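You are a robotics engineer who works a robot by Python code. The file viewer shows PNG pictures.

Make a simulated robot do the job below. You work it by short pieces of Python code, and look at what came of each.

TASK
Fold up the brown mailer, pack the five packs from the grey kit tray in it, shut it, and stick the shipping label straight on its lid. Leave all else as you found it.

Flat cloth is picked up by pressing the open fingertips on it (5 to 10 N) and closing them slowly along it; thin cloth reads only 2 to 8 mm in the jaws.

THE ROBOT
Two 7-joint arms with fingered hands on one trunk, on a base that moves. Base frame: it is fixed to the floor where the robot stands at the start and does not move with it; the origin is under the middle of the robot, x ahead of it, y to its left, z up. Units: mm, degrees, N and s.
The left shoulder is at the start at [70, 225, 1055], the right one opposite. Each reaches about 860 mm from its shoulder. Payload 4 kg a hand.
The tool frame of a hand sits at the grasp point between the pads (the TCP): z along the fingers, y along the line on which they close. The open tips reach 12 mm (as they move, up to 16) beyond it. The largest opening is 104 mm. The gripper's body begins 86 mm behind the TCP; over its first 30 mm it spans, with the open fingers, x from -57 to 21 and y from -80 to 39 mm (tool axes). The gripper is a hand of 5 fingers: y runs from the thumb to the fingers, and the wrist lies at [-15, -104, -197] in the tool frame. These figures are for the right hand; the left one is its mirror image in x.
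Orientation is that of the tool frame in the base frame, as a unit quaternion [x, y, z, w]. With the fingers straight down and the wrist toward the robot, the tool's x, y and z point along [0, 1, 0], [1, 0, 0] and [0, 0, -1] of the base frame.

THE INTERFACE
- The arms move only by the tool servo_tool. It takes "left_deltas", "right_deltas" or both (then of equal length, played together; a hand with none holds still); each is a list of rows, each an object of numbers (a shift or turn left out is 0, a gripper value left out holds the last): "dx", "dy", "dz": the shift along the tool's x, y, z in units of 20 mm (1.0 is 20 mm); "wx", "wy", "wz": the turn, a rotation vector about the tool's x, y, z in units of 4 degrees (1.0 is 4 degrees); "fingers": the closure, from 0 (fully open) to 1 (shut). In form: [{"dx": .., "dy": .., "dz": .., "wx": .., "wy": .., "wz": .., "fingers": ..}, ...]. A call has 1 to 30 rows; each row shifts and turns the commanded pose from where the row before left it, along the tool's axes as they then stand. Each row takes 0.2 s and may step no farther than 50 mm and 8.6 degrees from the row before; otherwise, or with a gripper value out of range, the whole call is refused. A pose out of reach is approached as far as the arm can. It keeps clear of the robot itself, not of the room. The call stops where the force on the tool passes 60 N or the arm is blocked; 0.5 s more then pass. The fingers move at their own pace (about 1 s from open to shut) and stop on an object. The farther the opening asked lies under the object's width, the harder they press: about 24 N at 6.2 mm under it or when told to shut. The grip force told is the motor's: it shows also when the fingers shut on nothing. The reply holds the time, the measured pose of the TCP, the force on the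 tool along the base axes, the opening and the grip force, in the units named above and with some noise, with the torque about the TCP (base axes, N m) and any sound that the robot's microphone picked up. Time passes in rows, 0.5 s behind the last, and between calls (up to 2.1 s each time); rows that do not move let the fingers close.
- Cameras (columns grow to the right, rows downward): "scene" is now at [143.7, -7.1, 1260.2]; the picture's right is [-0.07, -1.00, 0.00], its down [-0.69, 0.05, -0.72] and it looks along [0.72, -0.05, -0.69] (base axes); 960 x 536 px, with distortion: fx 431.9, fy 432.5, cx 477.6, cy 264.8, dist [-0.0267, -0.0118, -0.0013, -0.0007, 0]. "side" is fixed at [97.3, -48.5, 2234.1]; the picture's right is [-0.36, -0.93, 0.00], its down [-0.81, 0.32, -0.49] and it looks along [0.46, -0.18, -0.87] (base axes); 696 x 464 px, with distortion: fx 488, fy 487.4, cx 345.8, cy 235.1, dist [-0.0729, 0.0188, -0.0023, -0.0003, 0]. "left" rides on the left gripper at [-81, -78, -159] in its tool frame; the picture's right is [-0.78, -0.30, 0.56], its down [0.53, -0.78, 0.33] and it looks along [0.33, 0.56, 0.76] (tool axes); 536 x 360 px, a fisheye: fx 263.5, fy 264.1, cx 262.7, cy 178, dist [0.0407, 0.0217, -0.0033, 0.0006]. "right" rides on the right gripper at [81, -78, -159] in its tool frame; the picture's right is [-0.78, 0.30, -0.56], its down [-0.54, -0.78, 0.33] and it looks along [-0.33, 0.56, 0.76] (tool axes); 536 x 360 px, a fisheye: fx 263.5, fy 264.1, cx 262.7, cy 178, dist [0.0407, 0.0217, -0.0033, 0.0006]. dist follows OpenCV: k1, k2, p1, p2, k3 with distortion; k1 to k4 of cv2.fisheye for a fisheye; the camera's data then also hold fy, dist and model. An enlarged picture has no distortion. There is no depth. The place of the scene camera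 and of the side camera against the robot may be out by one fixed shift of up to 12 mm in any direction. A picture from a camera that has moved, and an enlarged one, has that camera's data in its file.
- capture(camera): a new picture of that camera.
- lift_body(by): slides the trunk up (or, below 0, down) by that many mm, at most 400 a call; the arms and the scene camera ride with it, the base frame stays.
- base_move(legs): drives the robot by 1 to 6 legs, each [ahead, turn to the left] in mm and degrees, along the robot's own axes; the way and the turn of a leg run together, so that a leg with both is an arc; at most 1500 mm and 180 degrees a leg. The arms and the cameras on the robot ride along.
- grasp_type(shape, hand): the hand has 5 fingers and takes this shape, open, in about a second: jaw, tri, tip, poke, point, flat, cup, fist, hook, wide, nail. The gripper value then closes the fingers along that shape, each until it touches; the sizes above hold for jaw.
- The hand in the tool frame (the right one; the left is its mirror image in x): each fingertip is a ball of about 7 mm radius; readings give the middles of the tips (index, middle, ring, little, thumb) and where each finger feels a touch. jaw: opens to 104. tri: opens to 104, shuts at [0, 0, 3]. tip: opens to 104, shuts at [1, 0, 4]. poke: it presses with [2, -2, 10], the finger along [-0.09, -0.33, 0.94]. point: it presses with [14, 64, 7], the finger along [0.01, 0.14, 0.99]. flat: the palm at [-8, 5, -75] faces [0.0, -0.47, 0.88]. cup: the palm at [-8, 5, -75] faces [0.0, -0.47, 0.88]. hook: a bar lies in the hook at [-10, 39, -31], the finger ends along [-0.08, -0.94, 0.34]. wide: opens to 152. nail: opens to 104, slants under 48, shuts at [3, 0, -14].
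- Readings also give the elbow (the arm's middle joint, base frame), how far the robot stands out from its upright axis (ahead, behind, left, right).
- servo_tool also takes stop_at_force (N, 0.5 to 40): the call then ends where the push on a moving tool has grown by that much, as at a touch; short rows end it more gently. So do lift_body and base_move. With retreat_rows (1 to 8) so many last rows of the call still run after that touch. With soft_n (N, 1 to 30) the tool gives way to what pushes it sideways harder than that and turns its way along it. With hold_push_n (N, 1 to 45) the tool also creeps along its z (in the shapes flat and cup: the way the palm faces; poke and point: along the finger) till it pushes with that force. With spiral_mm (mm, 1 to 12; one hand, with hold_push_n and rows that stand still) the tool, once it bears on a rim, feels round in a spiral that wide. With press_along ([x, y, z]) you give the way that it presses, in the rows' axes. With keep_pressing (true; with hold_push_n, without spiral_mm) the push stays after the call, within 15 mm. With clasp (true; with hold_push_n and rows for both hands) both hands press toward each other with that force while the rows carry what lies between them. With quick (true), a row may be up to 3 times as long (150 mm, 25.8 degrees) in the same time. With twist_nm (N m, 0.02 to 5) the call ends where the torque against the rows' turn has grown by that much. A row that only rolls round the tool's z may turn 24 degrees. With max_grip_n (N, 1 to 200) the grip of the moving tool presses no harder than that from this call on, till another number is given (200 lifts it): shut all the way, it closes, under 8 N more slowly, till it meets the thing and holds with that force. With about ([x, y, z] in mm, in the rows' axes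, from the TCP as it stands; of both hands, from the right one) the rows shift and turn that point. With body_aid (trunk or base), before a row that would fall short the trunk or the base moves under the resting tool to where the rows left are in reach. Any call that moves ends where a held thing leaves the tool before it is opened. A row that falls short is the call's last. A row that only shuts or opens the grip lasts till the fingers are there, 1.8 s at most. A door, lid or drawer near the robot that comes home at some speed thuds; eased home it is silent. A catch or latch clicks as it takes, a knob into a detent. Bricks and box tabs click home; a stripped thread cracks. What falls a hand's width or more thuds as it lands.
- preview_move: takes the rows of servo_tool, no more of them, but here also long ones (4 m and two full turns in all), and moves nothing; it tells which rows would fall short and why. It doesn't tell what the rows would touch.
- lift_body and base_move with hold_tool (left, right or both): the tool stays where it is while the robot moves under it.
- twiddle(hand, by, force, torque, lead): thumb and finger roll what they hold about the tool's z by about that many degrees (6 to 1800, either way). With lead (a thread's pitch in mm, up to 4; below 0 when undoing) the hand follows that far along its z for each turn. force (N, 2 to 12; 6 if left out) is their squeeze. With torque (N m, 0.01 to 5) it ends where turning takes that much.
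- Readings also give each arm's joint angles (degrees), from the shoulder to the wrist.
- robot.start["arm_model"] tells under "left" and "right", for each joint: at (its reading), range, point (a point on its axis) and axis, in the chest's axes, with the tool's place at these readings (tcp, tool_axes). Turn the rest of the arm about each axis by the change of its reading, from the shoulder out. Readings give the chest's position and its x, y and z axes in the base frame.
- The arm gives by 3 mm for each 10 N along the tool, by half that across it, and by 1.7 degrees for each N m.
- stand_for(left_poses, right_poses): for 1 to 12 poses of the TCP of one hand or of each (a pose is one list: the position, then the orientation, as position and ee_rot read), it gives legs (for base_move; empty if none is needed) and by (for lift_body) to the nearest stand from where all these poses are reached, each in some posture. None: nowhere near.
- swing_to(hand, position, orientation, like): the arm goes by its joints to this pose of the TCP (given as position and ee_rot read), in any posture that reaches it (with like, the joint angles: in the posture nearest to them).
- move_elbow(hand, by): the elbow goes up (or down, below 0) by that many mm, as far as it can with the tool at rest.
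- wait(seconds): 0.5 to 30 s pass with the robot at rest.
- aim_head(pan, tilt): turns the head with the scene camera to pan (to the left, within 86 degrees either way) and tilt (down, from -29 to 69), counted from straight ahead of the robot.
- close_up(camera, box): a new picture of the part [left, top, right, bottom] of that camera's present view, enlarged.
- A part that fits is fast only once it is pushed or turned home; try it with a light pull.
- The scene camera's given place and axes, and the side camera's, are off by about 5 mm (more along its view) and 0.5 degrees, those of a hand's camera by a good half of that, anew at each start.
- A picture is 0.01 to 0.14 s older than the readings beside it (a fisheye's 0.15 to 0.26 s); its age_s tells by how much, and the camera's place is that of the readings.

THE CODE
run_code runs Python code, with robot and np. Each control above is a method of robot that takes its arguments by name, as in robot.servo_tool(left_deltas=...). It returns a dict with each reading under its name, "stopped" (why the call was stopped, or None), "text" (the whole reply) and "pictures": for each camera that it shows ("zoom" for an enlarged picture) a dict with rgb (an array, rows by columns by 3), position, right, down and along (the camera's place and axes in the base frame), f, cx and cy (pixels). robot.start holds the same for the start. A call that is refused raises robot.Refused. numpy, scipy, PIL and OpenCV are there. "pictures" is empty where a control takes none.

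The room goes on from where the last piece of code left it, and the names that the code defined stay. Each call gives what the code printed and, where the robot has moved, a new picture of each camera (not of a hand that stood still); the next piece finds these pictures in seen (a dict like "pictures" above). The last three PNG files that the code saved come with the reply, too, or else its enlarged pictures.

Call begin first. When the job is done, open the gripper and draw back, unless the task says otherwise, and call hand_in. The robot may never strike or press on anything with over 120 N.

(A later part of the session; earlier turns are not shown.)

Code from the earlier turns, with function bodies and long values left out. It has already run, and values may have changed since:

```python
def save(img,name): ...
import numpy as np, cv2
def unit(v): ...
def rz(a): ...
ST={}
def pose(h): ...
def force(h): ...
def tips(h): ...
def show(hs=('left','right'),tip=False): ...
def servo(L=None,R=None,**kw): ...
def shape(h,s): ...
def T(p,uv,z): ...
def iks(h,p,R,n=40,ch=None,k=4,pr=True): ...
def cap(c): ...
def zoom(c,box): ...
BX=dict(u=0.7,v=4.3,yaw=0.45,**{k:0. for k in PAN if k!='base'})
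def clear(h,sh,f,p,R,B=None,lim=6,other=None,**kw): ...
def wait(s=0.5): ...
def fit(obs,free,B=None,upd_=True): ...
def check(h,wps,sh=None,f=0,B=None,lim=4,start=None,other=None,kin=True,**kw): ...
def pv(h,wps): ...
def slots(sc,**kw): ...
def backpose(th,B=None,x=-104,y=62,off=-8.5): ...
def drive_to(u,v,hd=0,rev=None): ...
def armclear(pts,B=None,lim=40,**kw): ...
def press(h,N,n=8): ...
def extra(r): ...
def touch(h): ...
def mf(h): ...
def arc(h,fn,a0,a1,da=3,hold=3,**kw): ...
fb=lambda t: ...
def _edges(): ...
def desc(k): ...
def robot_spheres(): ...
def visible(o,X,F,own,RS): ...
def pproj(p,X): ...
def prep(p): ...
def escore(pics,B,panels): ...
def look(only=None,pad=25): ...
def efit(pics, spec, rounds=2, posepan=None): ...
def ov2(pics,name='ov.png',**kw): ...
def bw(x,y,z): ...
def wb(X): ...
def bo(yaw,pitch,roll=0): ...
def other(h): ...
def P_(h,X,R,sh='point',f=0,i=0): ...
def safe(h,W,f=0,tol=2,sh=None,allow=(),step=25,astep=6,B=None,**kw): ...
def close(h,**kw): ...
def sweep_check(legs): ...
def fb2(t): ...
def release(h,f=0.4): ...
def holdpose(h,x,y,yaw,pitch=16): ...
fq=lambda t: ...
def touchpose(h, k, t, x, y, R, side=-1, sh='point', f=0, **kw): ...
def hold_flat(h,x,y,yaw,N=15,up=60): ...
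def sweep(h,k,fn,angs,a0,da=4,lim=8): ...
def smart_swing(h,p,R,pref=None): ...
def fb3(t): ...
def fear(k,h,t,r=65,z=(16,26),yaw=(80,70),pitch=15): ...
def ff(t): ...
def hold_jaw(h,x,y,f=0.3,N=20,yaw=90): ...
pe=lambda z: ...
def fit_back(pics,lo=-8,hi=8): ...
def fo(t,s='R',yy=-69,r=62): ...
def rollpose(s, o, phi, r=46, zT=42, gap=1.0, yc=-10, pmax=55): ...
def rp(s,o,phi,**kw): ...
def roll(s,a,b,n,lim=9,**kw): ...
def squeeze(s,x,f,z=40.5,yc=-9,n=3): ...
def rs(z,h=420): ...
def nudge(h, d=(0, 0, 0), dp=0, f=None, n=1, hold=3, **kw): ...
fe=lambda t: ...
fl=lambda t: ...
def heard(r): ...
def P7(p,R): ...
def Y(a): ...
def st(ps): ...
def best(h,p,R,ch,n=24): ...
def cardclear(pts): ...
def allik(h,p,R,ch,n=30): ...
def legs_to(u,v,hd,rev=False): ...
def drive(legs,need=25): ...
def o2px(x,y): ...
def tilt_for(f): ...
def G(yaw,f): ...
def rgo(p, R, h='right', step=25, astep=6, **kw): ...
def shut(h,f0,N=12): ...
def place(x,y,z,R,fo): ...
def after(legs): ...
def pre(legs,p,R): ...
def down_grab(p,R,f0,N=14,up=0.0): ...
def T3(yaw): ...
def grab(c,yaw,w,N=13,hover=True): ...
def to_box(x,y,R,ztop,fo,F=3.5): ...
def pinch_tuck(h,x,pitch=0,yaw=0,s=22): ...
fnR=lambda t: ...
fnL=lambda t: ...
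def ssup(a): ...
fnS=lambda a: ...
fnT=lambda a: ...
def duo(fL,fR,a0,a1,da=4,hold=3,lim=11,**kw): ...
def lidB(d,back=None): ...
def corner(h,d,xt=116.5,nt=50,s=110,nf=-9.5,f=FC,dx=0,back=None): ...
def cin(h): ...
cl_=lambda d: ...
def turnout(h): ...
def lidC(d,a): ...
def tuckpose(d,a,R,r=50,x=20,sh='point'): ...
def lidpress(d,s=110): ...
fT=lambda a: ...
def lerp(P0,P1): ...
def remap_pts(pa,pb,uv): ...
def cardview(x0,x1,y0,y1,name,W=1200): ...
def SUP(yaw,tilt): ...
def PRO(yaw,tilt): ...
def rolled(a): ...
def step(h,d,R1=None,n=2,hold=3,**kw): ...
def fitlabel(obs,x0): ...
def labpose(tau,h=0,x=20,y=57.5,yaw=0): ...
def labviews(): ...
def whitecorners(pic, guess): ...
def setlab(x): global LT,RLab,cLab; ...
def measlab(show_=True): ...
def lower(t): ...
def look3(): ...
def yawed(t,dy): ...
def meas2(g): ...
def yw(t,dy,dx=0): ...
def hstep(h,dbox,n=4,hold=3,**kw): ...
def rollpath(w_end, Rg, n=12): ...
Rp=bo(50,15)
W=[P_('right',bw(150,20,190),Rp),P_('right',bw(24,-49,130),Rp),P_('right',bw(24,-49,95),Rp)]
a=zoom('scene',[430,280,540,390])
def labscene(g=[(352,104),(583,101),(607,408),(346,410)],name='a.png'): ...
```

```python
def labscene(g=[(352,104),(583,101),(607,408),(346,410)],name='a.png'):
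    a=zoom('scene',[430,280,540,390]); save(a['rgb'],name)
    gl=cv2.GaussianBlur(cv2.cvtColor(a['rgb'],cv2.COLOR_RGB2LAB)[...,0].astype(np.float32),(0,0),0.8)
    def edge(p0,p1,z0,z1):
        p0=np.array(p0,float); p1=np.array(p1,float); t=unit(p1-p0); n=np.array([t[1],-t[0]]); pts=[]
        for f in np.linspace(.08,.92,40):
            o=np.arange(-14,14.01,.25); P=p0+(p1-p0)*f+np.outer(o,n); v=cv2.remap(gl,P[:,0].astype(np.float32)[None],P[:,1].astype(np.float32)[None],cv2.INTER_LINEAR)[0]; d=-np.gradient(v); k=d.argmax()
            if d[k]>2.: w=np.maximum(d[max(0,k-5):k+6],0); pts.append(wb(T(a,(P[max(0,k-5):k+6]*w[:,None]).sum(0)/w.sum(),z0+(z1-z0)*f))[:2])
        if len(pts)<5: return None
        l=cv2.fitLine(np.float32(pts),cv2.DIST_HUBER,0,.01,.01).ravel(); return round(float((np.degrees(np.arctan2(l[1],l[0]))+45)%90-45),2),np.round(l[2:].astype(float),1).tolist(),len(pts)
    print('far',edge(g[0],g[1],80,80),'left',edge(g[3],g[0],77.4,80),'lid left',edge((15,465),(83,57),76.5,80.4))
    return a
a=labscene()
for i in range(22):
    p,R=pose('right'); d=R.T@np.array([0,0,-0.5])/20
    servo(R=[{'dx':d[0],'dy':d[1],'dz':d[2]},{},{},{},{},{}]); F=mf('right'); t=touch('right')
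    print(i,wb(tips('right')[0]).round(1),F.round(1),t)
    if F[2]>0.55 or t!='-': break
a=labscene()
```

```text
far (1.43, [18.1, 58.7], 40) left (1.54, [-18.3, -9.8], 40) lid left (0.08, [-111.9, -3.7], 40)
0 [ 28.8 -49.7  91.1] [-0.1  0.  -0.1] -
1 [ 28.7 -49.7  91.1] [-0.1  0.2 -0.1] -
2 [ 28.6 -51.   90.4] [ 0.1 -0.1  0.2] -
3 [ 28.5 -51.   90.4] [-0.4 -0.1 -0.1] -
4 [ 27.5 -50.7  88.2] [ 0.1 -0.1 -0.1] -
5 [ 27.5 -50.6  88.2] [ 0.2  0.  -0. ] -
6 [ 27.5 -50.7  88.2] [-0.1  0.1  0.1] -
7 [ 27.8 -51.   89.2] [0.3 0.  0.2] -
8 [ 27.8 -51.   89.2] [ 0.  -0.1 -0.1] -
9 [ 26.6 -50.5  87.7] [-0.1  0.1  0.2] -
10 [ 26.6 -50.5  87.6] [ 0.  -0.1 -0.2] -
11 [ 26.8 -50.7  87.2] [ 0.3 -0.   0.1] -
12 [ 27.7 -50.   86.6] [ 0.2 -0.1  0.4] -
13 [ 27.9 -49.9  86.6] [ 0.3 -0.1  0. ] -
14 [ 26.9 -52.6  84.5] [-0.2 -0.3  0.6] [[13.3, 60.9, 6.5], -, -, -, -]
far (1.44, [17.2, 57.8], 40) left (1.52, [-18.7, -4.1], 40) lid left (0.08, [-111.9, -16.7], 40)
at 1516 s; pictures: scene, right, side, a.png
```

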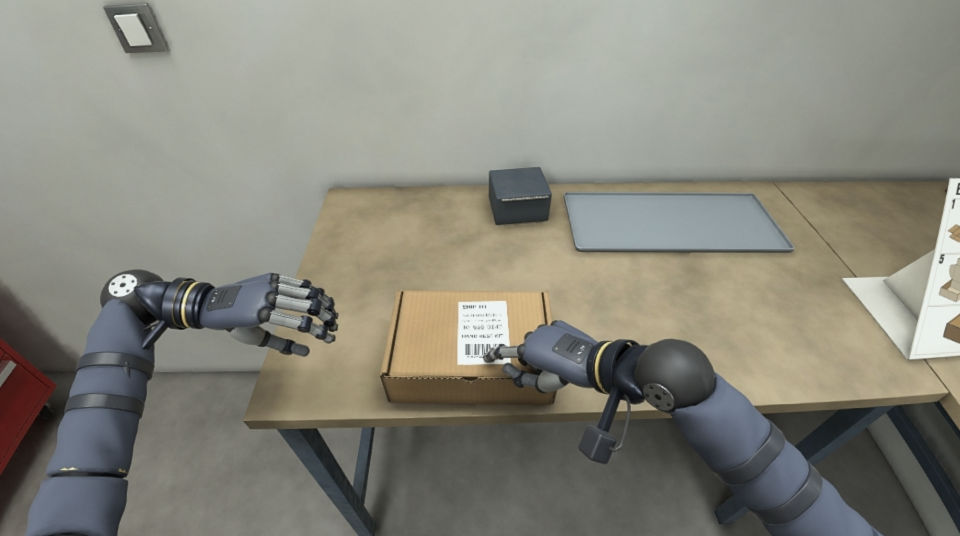

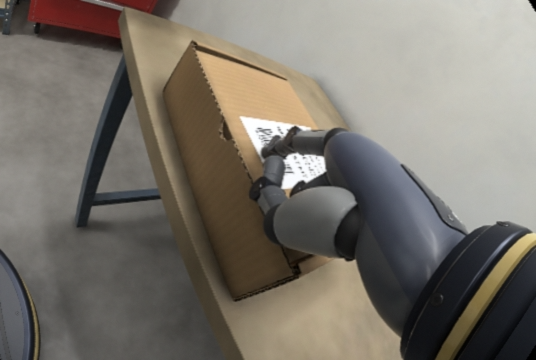

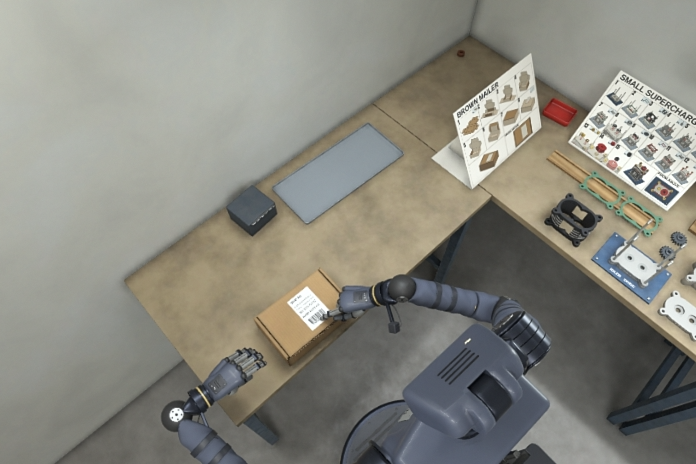

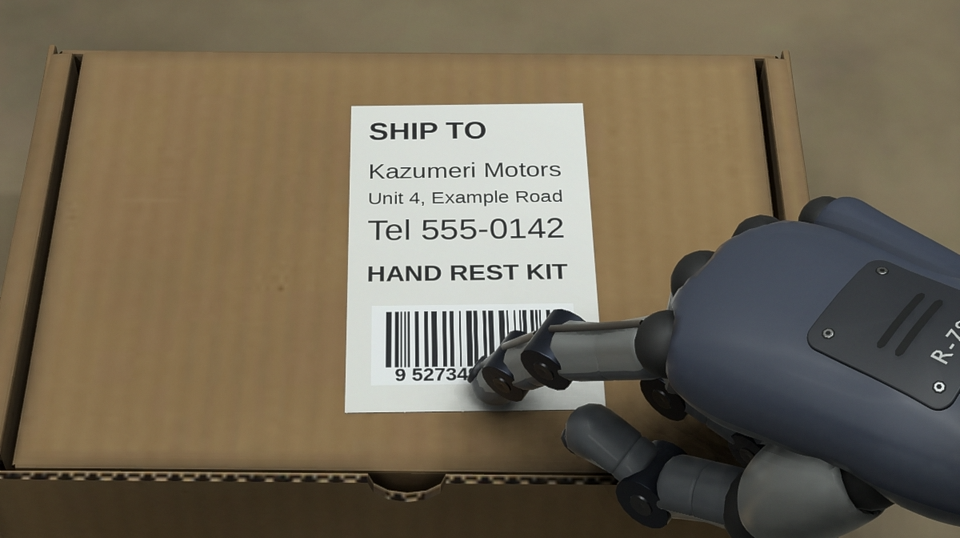

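```python
hstep('right',[-2,0,0],n=3,hold=5); print(mf('right').round(1),touch('right'),wb(tips('right')[0]).round(1))
a=labscene()
```

```text
right [ 81.  -79.   68.4] F [0.1 0.6 1.1] None
[ 0.1 -0.2  1. ] [[13.8, 61.3, 6.4], -, -, -, -] [ 25.8 -50.7  84.4]
far (1.35, [17.3, 57.9], 40) left (1.49, [-18.8, -1.8], 40) lid left (0.08, [-111.9, -1.7], 40)
at 1517 s; pictures: scene, side, a.png
```

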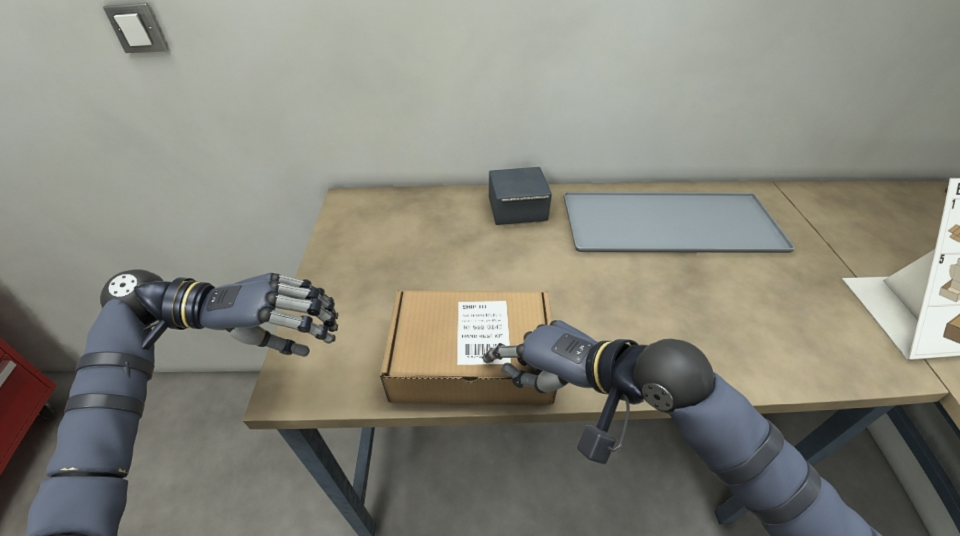

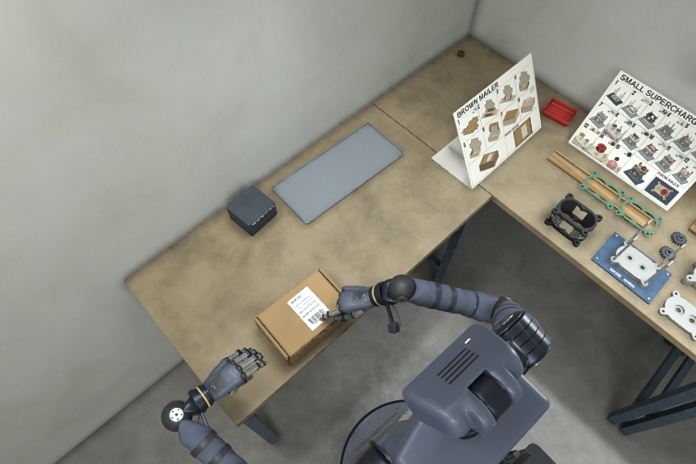

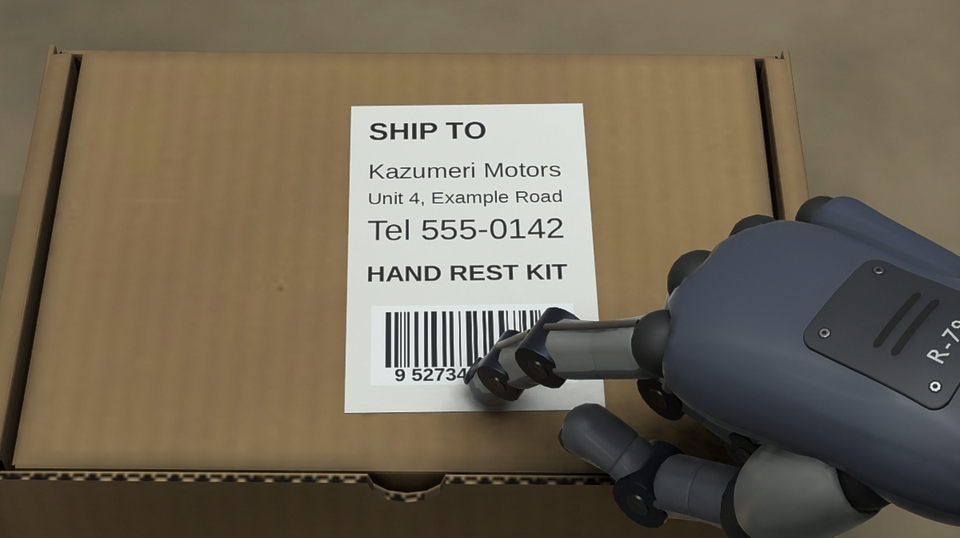

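```python
hstep('right',[-2.5,0,0],n=3,hold=5); print(mf('right').round(1),touch('right'),wb(tips('right')[0]).round(1))
a=labscene()
```

```text
right [ 80.2 -79.9  68.1] F [ 1.  -0.7  1.5] None
[ 0.1 -0.2  1. ] [[12.1, 60.7, 6.2], -, -, -, -] [ 23.8 -51.5  84.7]
far (1.42, [17.3, 57.8], 40) left (1.5, [-18.7, -2.5], 40) lid left (0.07, [-111.8, 7.5], 40)
at 1519 s; pictures: scene, right, side, a.png
```

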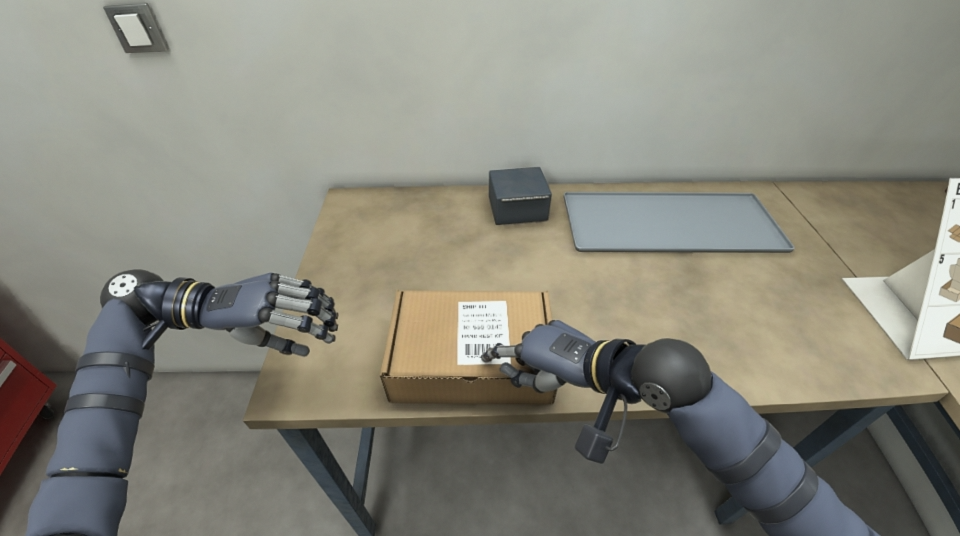

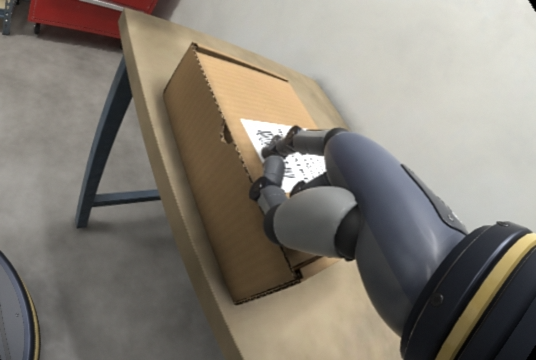

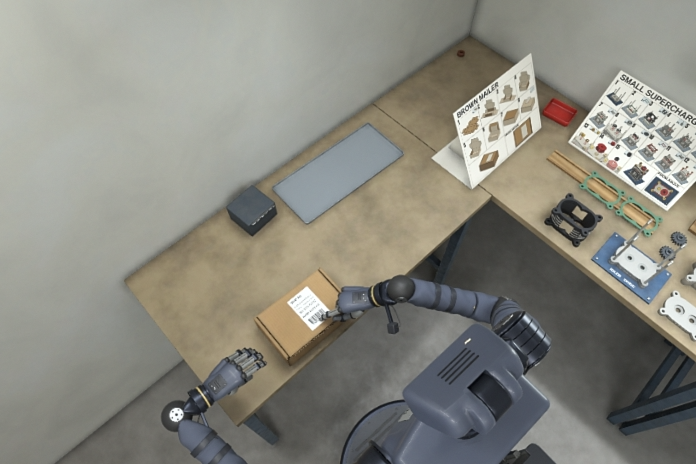

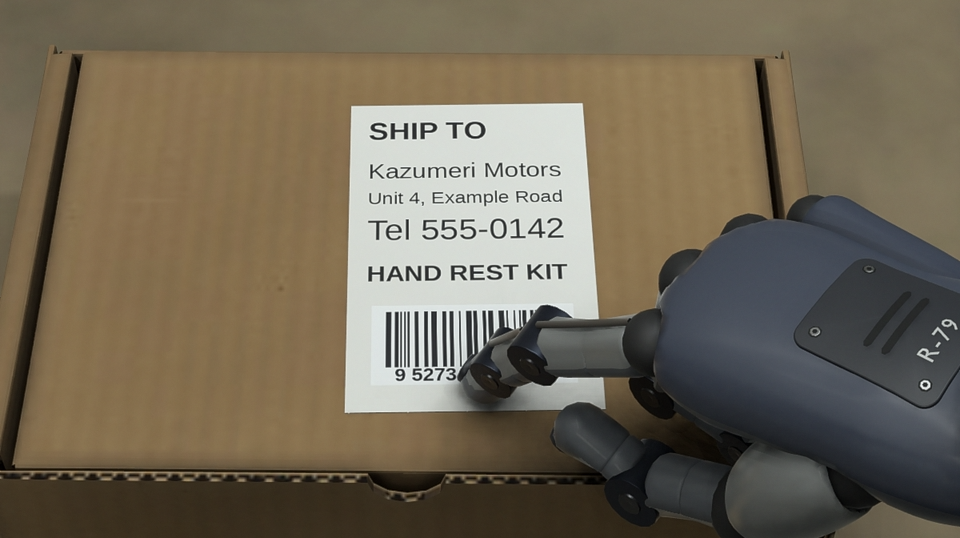

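```python
hstep('right',[0,0,10],n=2,hold=0)
def zl(y): return 78.7+y*0.0235
def dab(x,y,Ns=(8,),n=7,h='right',R=None):
    R=Rp if R is None else R
    safe(h,[P_(h,bw(x,y,zl(y)+22),R),P_(h,bw(x,y,zl(y)+14),R)],tol=0)
    p,_=pose(h); d=pose(h)[1].T@np.array([0,0,-2.0])/20
    r=servo(**{h[0].upper():[{'dx':d[0],'dy':d[1],'dz':d[2]}]*7},stop_at_force=1.5)
    out=[('touch',wb(tips(h)[0]).round(1).tolist(),force(h).round(1).tolist())]
    for N in Ns:
        r=servo(**{h[0].upper():[{}]*n},hold_push_n=N,press_along=(pose(h)[1].T@[0,0,-1]).tolist(),keep_pressing=True)
        out.append((N,wb(tips(h)[0]).round(1).tolist(),mf(h).round(1).tolist(),ST.get('heard') if 'heard' in r else None))
    print(x,y,out)
dab(17,0,Ns=(6,10),n=8); print(ST['text'])
a=labscene()
```

```text
right [ 79.1 -79.4  78.8] F [-0.2 -0.6 -0.5] None
check right 6 {'lid': ('indextip', 7.4, 5)} ik err 0 margin 24
  preview: every row is in reach
STOPPED: stopped in row 4 (right hand): the force on the tool changed by as much as was asked; the commanded pose now lies on the row's line, as far along as the tool got
17 0 [('touch', [19.6, -0.3, 85.8], [0.6, 0.2, 0.6]), (6, [17.7, -0.3, 83.8], [0.8, -0.2, 4.2], None), (10, [17.9, -0.7, 83.2], [1.6, -1.0, 8.8], None)]
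t: 1525.9
left_position: [472.1, 55.3, 951.0]
left_ee_rot: [0.918, 0.145, 0.098, 0.355]
left_wrist_force: [-0.5, 0.0, -0.2]
left_mean force: [-0.14, 0.04, 0.03]
left_ft_torque: [-0.05, 0.0, -0.01]
left_opening: 49.6
left_finger_force: 0.0
left_shape: jaw
left_fingertips: [[-5.7, 31.9, 4.2], [10.6, 31.2, 3.6], [26.7, 32.9, 0.3], [43.8, 35.2, -11.8], [0.4, -32.7, 2.6]]
left_joint angles: [19.0, 28.0, 4.8, 82.6, 107.5, -99.3, -81.2]
left_elbow: [143.2, 110.4, 966.1]
right_position: [594.4, -197.9, 884.2]
right_ee_rot: [0.176, 0.974, 0.142, 0.025]
right_wrist_force: [-0.4, -1.6, 9.7]
right_mean force: [-0.36, -1.85, 8.8]
right_still pressing with: 10
right_ft_torque: [0.62, -0.06, -0.02]
right_opening: 0.0
right_finger_force: 0.2
right_shape: point
right_fingertips: [[14.6, 63.5, 0.1], [-9.9, -7.1, -58.0], [-24.4, -9.8, -62.7], [-36.7, -9.6, -67.7], [17.9, 30.7, -27.2]]
right_touch: [[14.5, 63.3, 3.8], -, -, -, -]
right_joint angles: [18.4, 28.2, -32.1, 111.0, 45.1, -56.4, -11.2]
right_elbow: [397.8, -600.2, 959.7]
right joints allow a turn about the tool's z of: [80.0, -190.0]
trunk travel left (down, up): [-728.0, 212.0]
robot x, y, heading: [97.7, -311.6, 19.8]
stands out: [550.0, 270.0, 477.0, 448.0]
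chest position: [98.1, -311.3, 1232.9]
chest axes: [[0.9419, 0.3359, 0.0009], [-0.3359, 0.9419, 0.0001], [-0.0008, -0.0004, 1.0]]
head pan, tilt: [0.0, 45.0]
stops so far: 1
far (1.42, [18.4, 57.7], 40) left (1.52, [-18.5, -14.1], 40) lid left (0.12, [-111.9, 7.1], 40)
at 1526 s; pictures: scene, right, side, a.png
```

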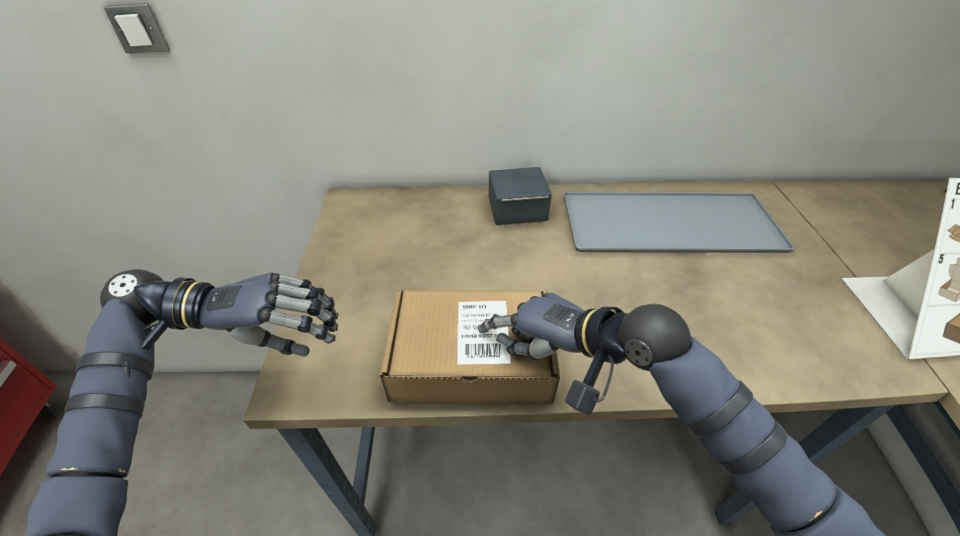

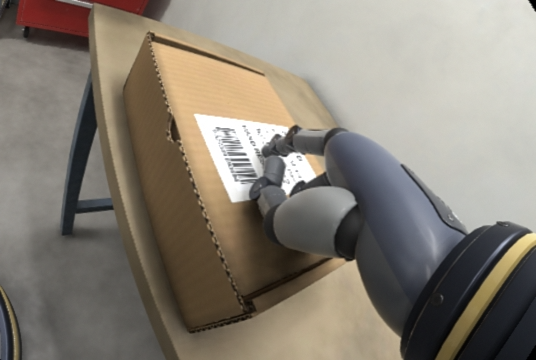

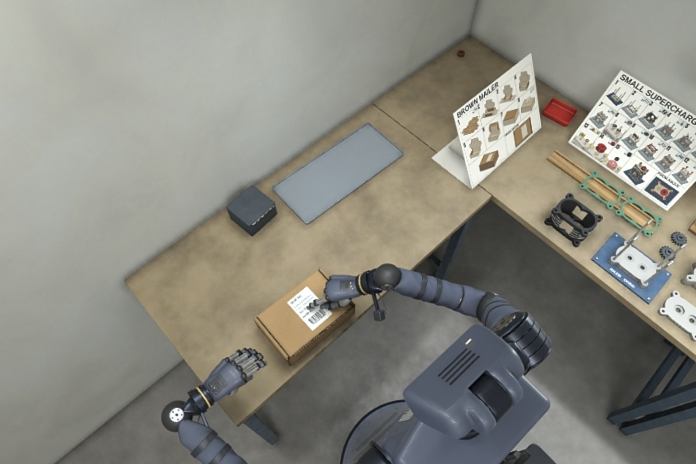

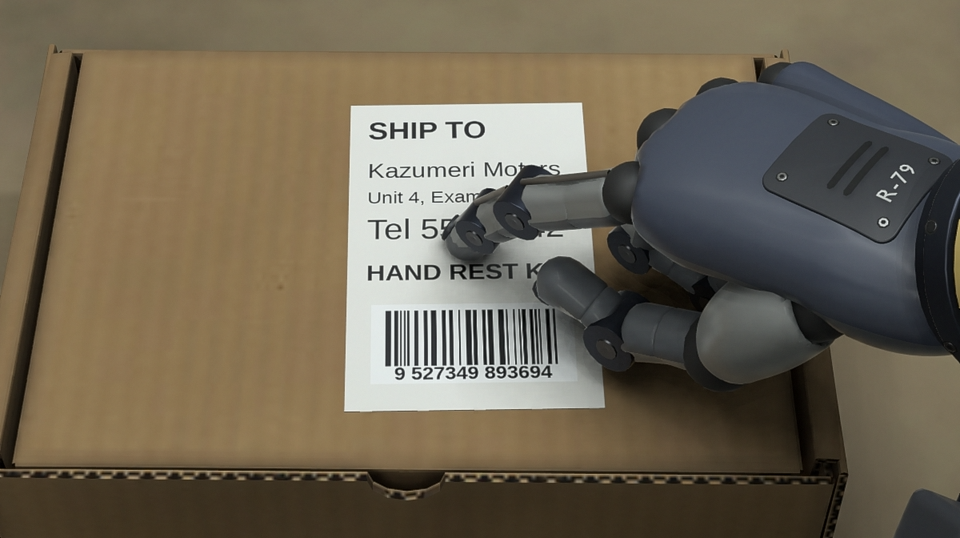

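```python
for (x,y) in ((-12,47),(17,48),(46,49),(47,0),(48,-47),(19,-48),(-9,-49),(-10,0)):
    hstep('right',[0,0,14],n=2,hold=0)
    dab(x,y,Ns=(10,),n=12)
hstep('right',[0,0,25],n=2,hold=2)
a=labscene()
```

```text
right [ 74.  -28.6  73.7] F [-0.7  1.1  0.2] None
check right 7 {'lid': ('indextip', 7.2, 6)} ik err 0 margin 34
  preview: every row is in reach
STOPPED: stopped in row 4 (right hand): the force on the tool changed by as much as was asked; the commanded pose now lies on the row's line, as far along as the tool got
-12 47 [('touch', [-7.0, 42.3, 87.5], [-0.0, -0.9, 1.4]), (10, [-9.7, 45.1, 85.7], [1.6, -1.3, 7.7], None)]
right [47.  15.4 74. ] F [-0.8  0.3  1.3] None
check right 4 {'lid': ('indextip', 7.2, 3)} ik err 0 margin 41
  preview: every row is in reach
STOPPED: stopped in row 4 (right hand): the force on the tool changed by as much as was asked; the commanded pose now lies on the row's line, as far along as the tool got
17 48 [('touch', [18.1, 47.2, 87.7], [-0.2, -0.1, 0.8]), (10, [18.4, 47.9, 85.0], [1.5, -1.4, 7.8], None)]
right [74.  18.8 73.6] F [-0.3  0.9  1.6] None
check right 5 {'lid': ('indextip', 7.2, 4)} ik err 0 margin 41
  preview: every row is in reach
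STOPPED: stopped in row 4 (right hand): the force on the tool changed by as much as was asked; the commanded pose now lies on the row's line, as far along as the tool got
46 49 [('touch', [48.4, 46.2, 88.5], [-0.8, 0.7, -0.4]), (10, [48.5, 48.0, 84.8], [1.0, -1.4, 8.0], None)]
right [104.3  17.6  73.7] F [-1.3  0.5  2.6] None
check right 6 {'lid': ('indextip', 7.4, 5)} ik err 0 margin 30
  preview: every row is in reach
STOPPED: stopped in row 5 (right hand): the force on the tool changed by as much as was asked; the commanded pose now lies on the row's line, as far along as the tool got
47 0 [('touch', [50.3, 1.1, 87.1], [0.7, -0.8, 1.6]), (10, [48.0, 1.9, 84.4], [1.7, -0.7, 7.7], None)]
right [105.2 -27.9  73.4] F [-0.5  1.3  1.6] None
check right 6 {'lid': ('indextip', 7.5, 5)} ik err 0 margin 22
  preview: every row is in reach
STOPPED: stopped in row 5 (right hand): the force on the tool changed by as much as was asked; the commanded pose now lies on the row's line, as far along as the tool got
48 -47 [('touch', [50.7, -49.0, 84.2], [0.9, -0.6, 2.7]), (10, [48.1, -48.0, 82.5], [1.9, -1.0, 7.8], None)]
right [105.9 -76.6  71.1] F [-1.3  0.2  1.5] None
check right 5 {'lid': ('indextip', 7.5, 4)} ik err 0 margin 22
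  preview: every row is in reach
STOPPED: stopped in row 5 (right hand): the force on the tool changed by as much as was asked; the commanded pose now lies on the row's line, as far along as the tool got
19 -48 [('touch', [22.2, -50.3, 84.9], [0.4, -0.8, 1.1]), (10, [21.1, -48.5, 82.0], [1.9, -1.1, 8.3], None)]
right [ 79.4 -79.2  72.4] F [-1.3  0.6  1.7] None
check right 5 {'lid': ('indextip', 7.5, 4)} ik err 0 margin 23
  preview: every row is in reach
STOPPED: stopped in row 4 (right hand): the force on the tool changed by as much as was asked; the commanded pose now lies on the row's line, as far along as the tool got
-9 -49 [('touch', [-8.1, -50.2, 83.3], [0.6, -0.1, 1.6]), (10, [-8.0, -49.5, 82.9], [1.1, -1.5, 7.9], None)]
right [ 48.3 -78.4  74.2] F [0.5 0.1 0.1] None
check right 6 {'lid': ('indextip', 7.4, 5)} ik err 0 margin 25
  preview: every row is in reach
STOPPED: stopped in row 3 (right hand): the force on the tool changed by as much as was asked; the commanded pose now lies on the row's line, as far along as the tool got
-10 0 [('touch', [-7.7, -2.1, 86.2], [0.2, 0.5, 0.9]), (10, [-8.1, -2.3, 85.3], [1.6, -0.8, 8.1], None)]
right [ 47.8 -31.9  81.3] F [ 1.1  0.8 -0.4] None
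far (1.58, [7.9, 57.7], 38) left (1.49, [-18.8, 1.3], 40) lid left (0.06, [-111.9, 7.5], 40)
at 1575 s; pictures: scene, right, side, a.png
```

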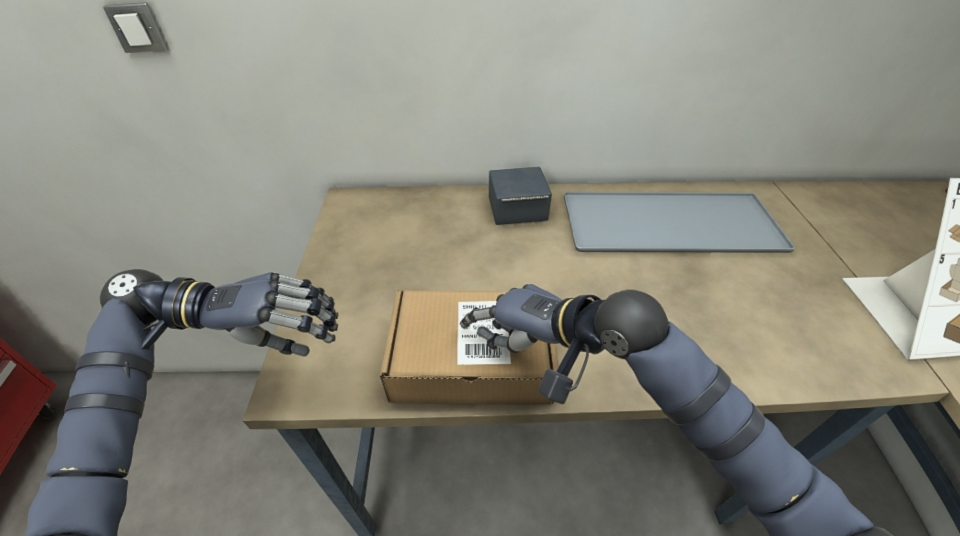

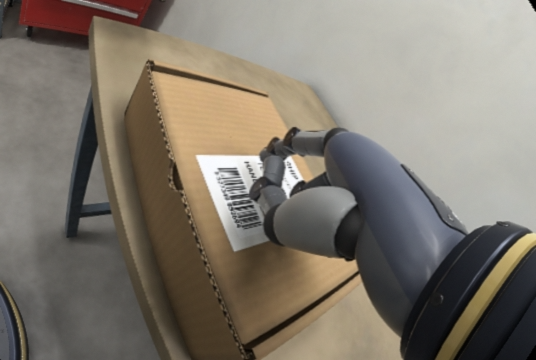

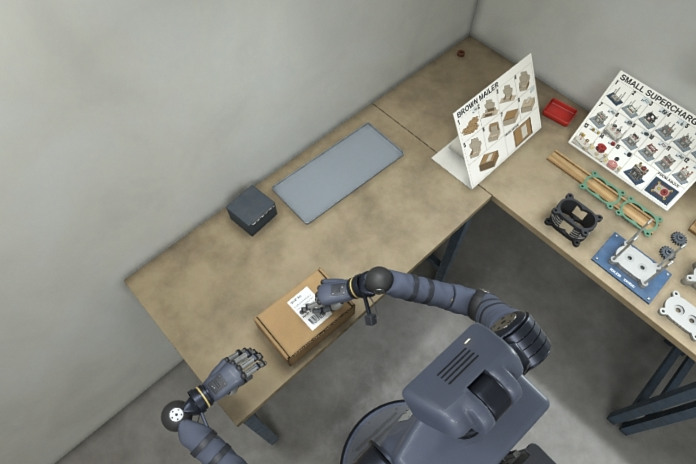

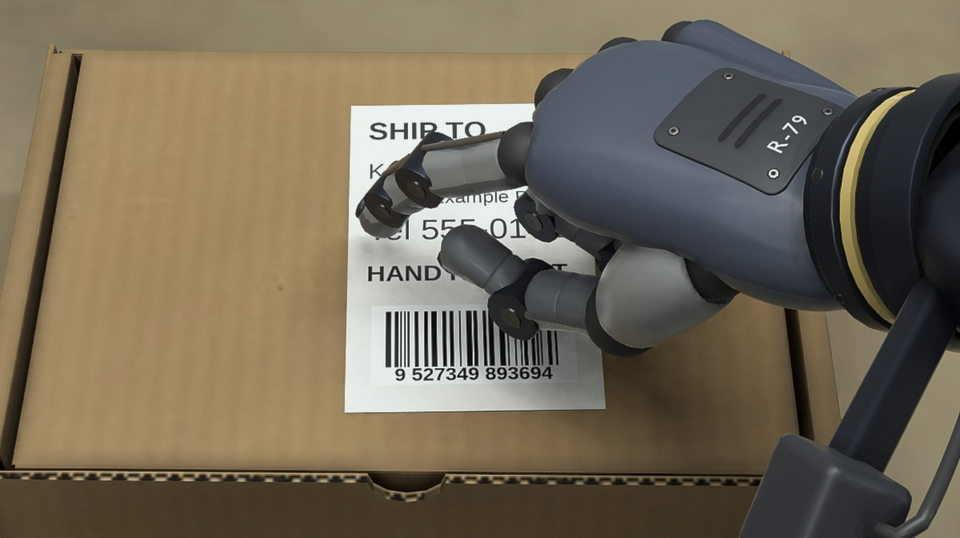

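```python
def wipe(x0,x1,N=6):
    dab(x0,-46,Ns=(N,),n=6)
    p,R=pose('right'); n=24; d=R.T@(rz(BX['yaw'])@np.array([x1-x0,93,93*0.0235]))/20/n
    r=servo(R=[{'dx':d[0],'dy':d[1],'dz':d[2]}]*n+[{}]*2,hold_push_n=N,press_along=(R.T@[0,0,-1]).tolist(),keep_pressing=True)
    print('end',r['stopped'],wb(tips('right')[0]).round(1),(force('right')@rz(BX['yaw'])).round(1))
    hstep('right',[0,0,24],n=3,hold=0)
wipe(19,17); a=labscene()
```

```text
check right 7 {'lid': ('indextip', 7.5, 6)} ik err 0 margin 22
  preview: every row is in reach
STOPPED: stopped in row 5 (right hand): the force on the tool changed by as much as was asked; the commanded pose now lies on the row's line, as far along as the tool got
19 -46 [('touch', [21.5, -46.0, 84.4], [0.1, 0.4, 0.6]), (6, [20.2, -47.0, 83.2], [0.5, 0.3, 3.7], None)]
end None [19.1 43.6 86.5] [-0.1 -3.4  6.4]
right [76.6 18.5 87.8] F [0.5 0.7 0.2] None
far (1.38, [18.6, 58.0], 34) left (1.53, [-18.9, 1.1], 40) lid left (0.05, [-111.9, 7.5], 40)
at 1586 s; pictures: scene, right, side, a.png
```

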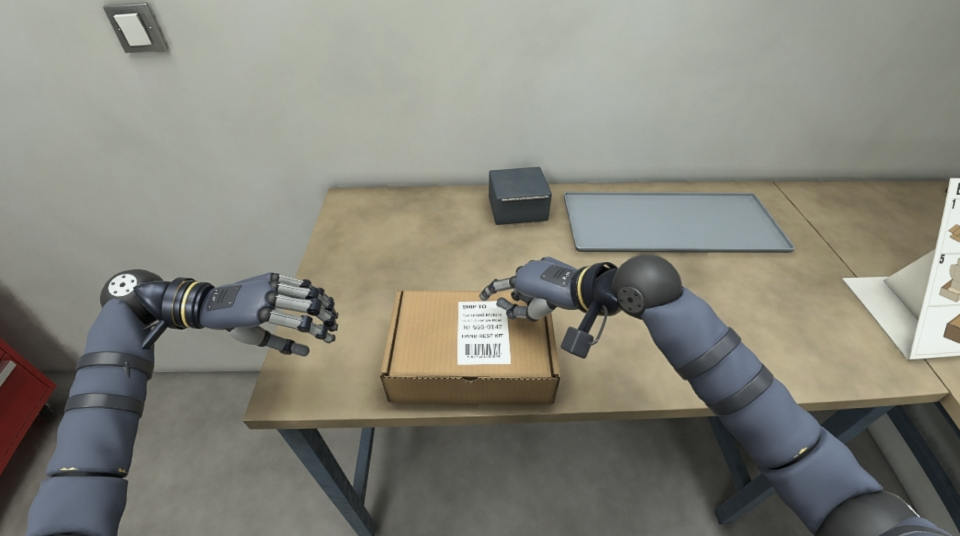

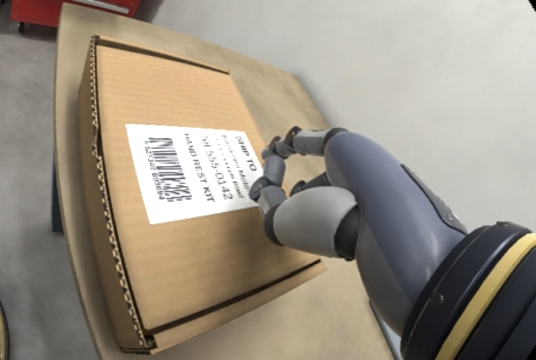

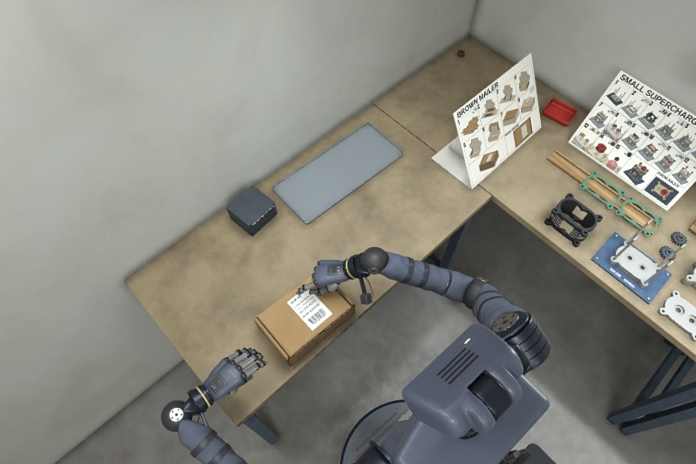

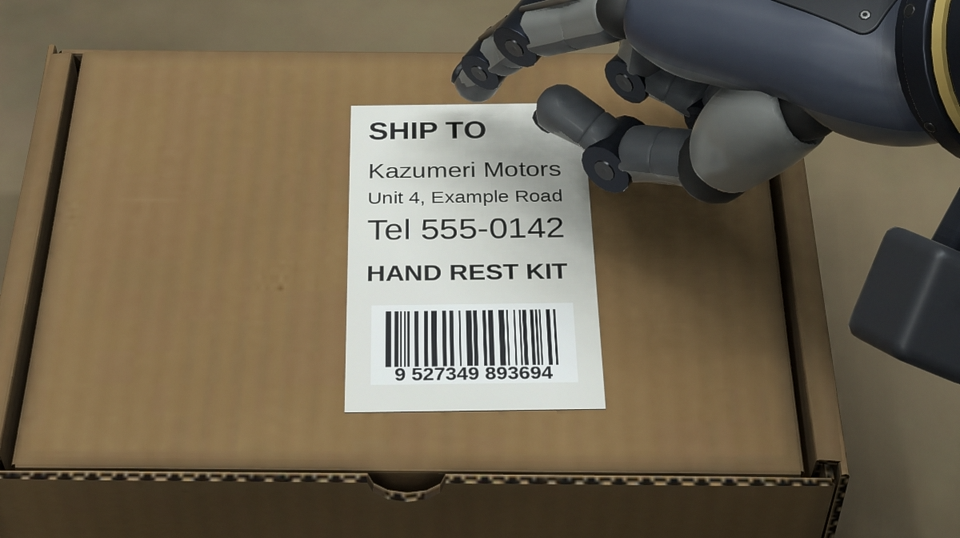

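```python
wipe(-7,-10); wipe(46,44)
safe('right',[P_('right',bw(120,20,190),Rp),(np.array([330,-60,220.]),bo(30,35))])
show('right')
a=labscene()
b=zoom('left',[220,120,380,260]); save(b['rgb'],'b.png')
```

```text
check right 11 {'lid': ('indextip', 7.5, 10)} ik err 0 margin 23
  preview: every row is in reach
STOPPED: stopped in row 5 (right hand): the force on the tool changed by as much as was asked; the commanded pose now lies on the row's line, as far along as the tool got
-7 -46 [('touch', [-6.1, -47.6, 84.1], [0.6, -0.4, 0.6]), (6, [-9.0, -48.4, 82.4], [1.0, -0.5, 3.9], None)]
end None [-9.1 43.9 85.5] [ 0.4 -3.6  4.9]
right [47.2 16.4 89.1] F [-0.3 -0.8 -0.1] None
check right 12 {'lid': ('indextip', 7.5, 11)} ik err 0 margin 22
  preview: every row is in reach
STOPPED: stopped in row 4 (right hand): the force on the tool changed by as much as was asked; the commanded pose now lies on the row's line, as far along as the tool got
46 -46 [('touch', [48.5, -48.5, 84.4], [0.6, 0.3, 1.3]), (6, [46.6, -47.8, 82.1], [0.3, 0.2, 3.5], None)]
end None [46.7 42.2 85. ] [ 0.6 -4.   7.2]
right [100.5  16.5  87.9] F [0.2 0.2 0.8] None
check right 22 {} ik err 0 margin 12
  preview: every row is in reach
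R p [332.3 -58.2 223.4] z [-27  50 -82] y [-39  72  57] F [0.1 0.4 0. ] open 0.0 grip 0.0 point q [ -7  54   7 132  58 -39   2] elb [ 568 -488  221]
far (1.44, [18.7, 58.3], 40) left (1.51, [-18.8, -2.5], 40) lid left (0.08, [-112.0, -3.8], 40)
at 1611 s; pictures: scene, right, side, a.png, b.png
```

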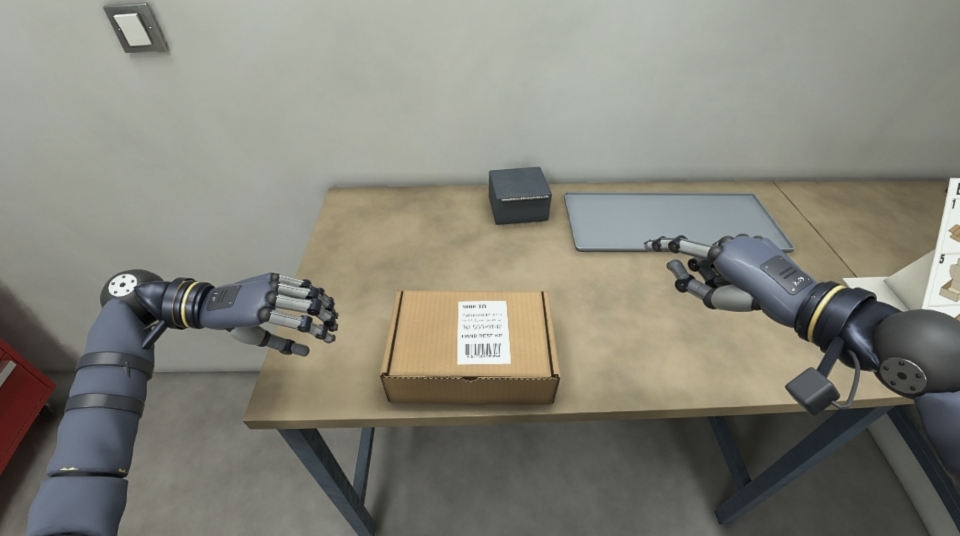

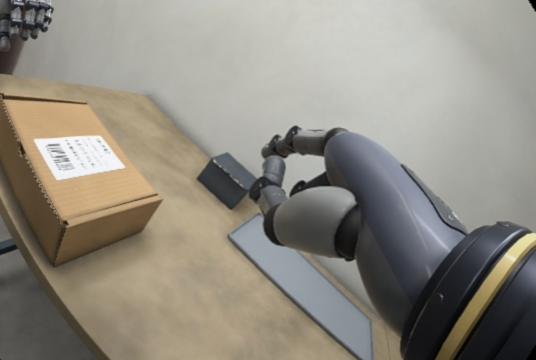

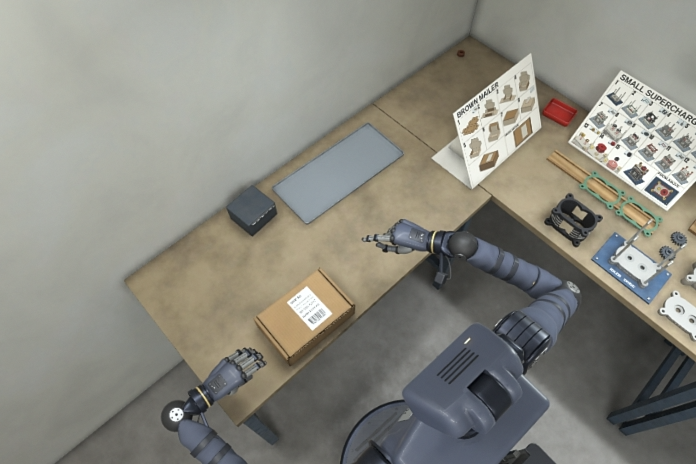

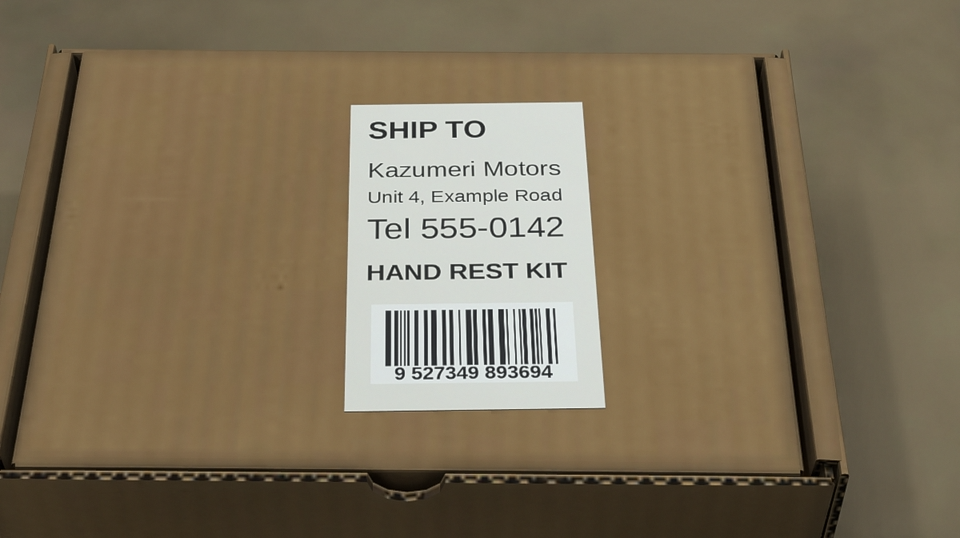

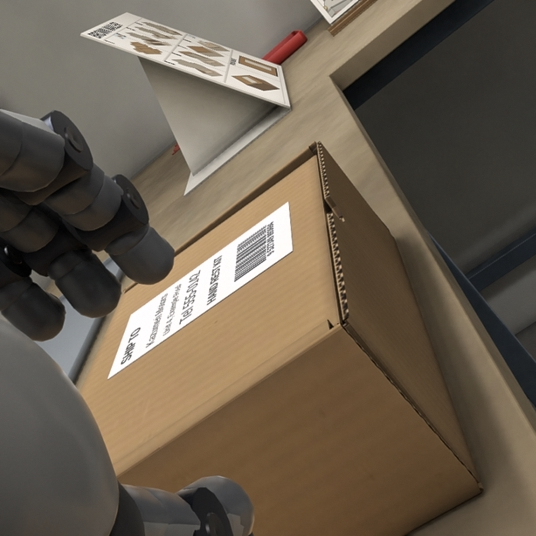

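```python
p,R=pose('left')
safe('left',[(p+[-20,0,60],R),(p+[-60,-20,120],R)],f=0.5)
shape('right','jaw'); servo(L=[{'fingers':0}]+[{}]*5,R=[{'fingers':0}]+[{}]*5)
show('left'); show('right')
wait(8)
s0=robot.start['pictures']['side']['rgb']; s1=cap('side')['rgb']
save(cv2.resize(np.vstack([s0,s1]),None,fx=1.4,fy=1.4,interpolation=cv2.INTER_CUBIC),'cmp.png')
c=zoom('side',[440,50,560,190]); save(c['rgb'],'card.png')
a=labscene()
```

```text
check left 15 {} ik err 0 margin 11
  preview: every row is in reach
L p [-194.   -74.5  252.4] z [ 68   3 -73] y [73 -8 68] F [-0.2  0.5 -0.2] open 97.3 grip 0.0 jaw q [  24   40   10   89  120 -102  -67] elb [-360 -331  191]
R p [331.9 -59.  223.2] z [-27  50 -82] y [-39  72  57] F [-0.1 -0.6  1. ] open 96.2 grip 0.0 jaw q [ -7  54   7 132  58 -39   2] elb [ 568 -488  221]
far (1.43, [12.1, 58.2], 40) left (1.52, [-18.7, -5.2], 40) lid left (0.09, [-111.9, -18.8], 40)
at 1630 s; pictures: scene, right, left, side, cmp.png, card.png, a.png
```

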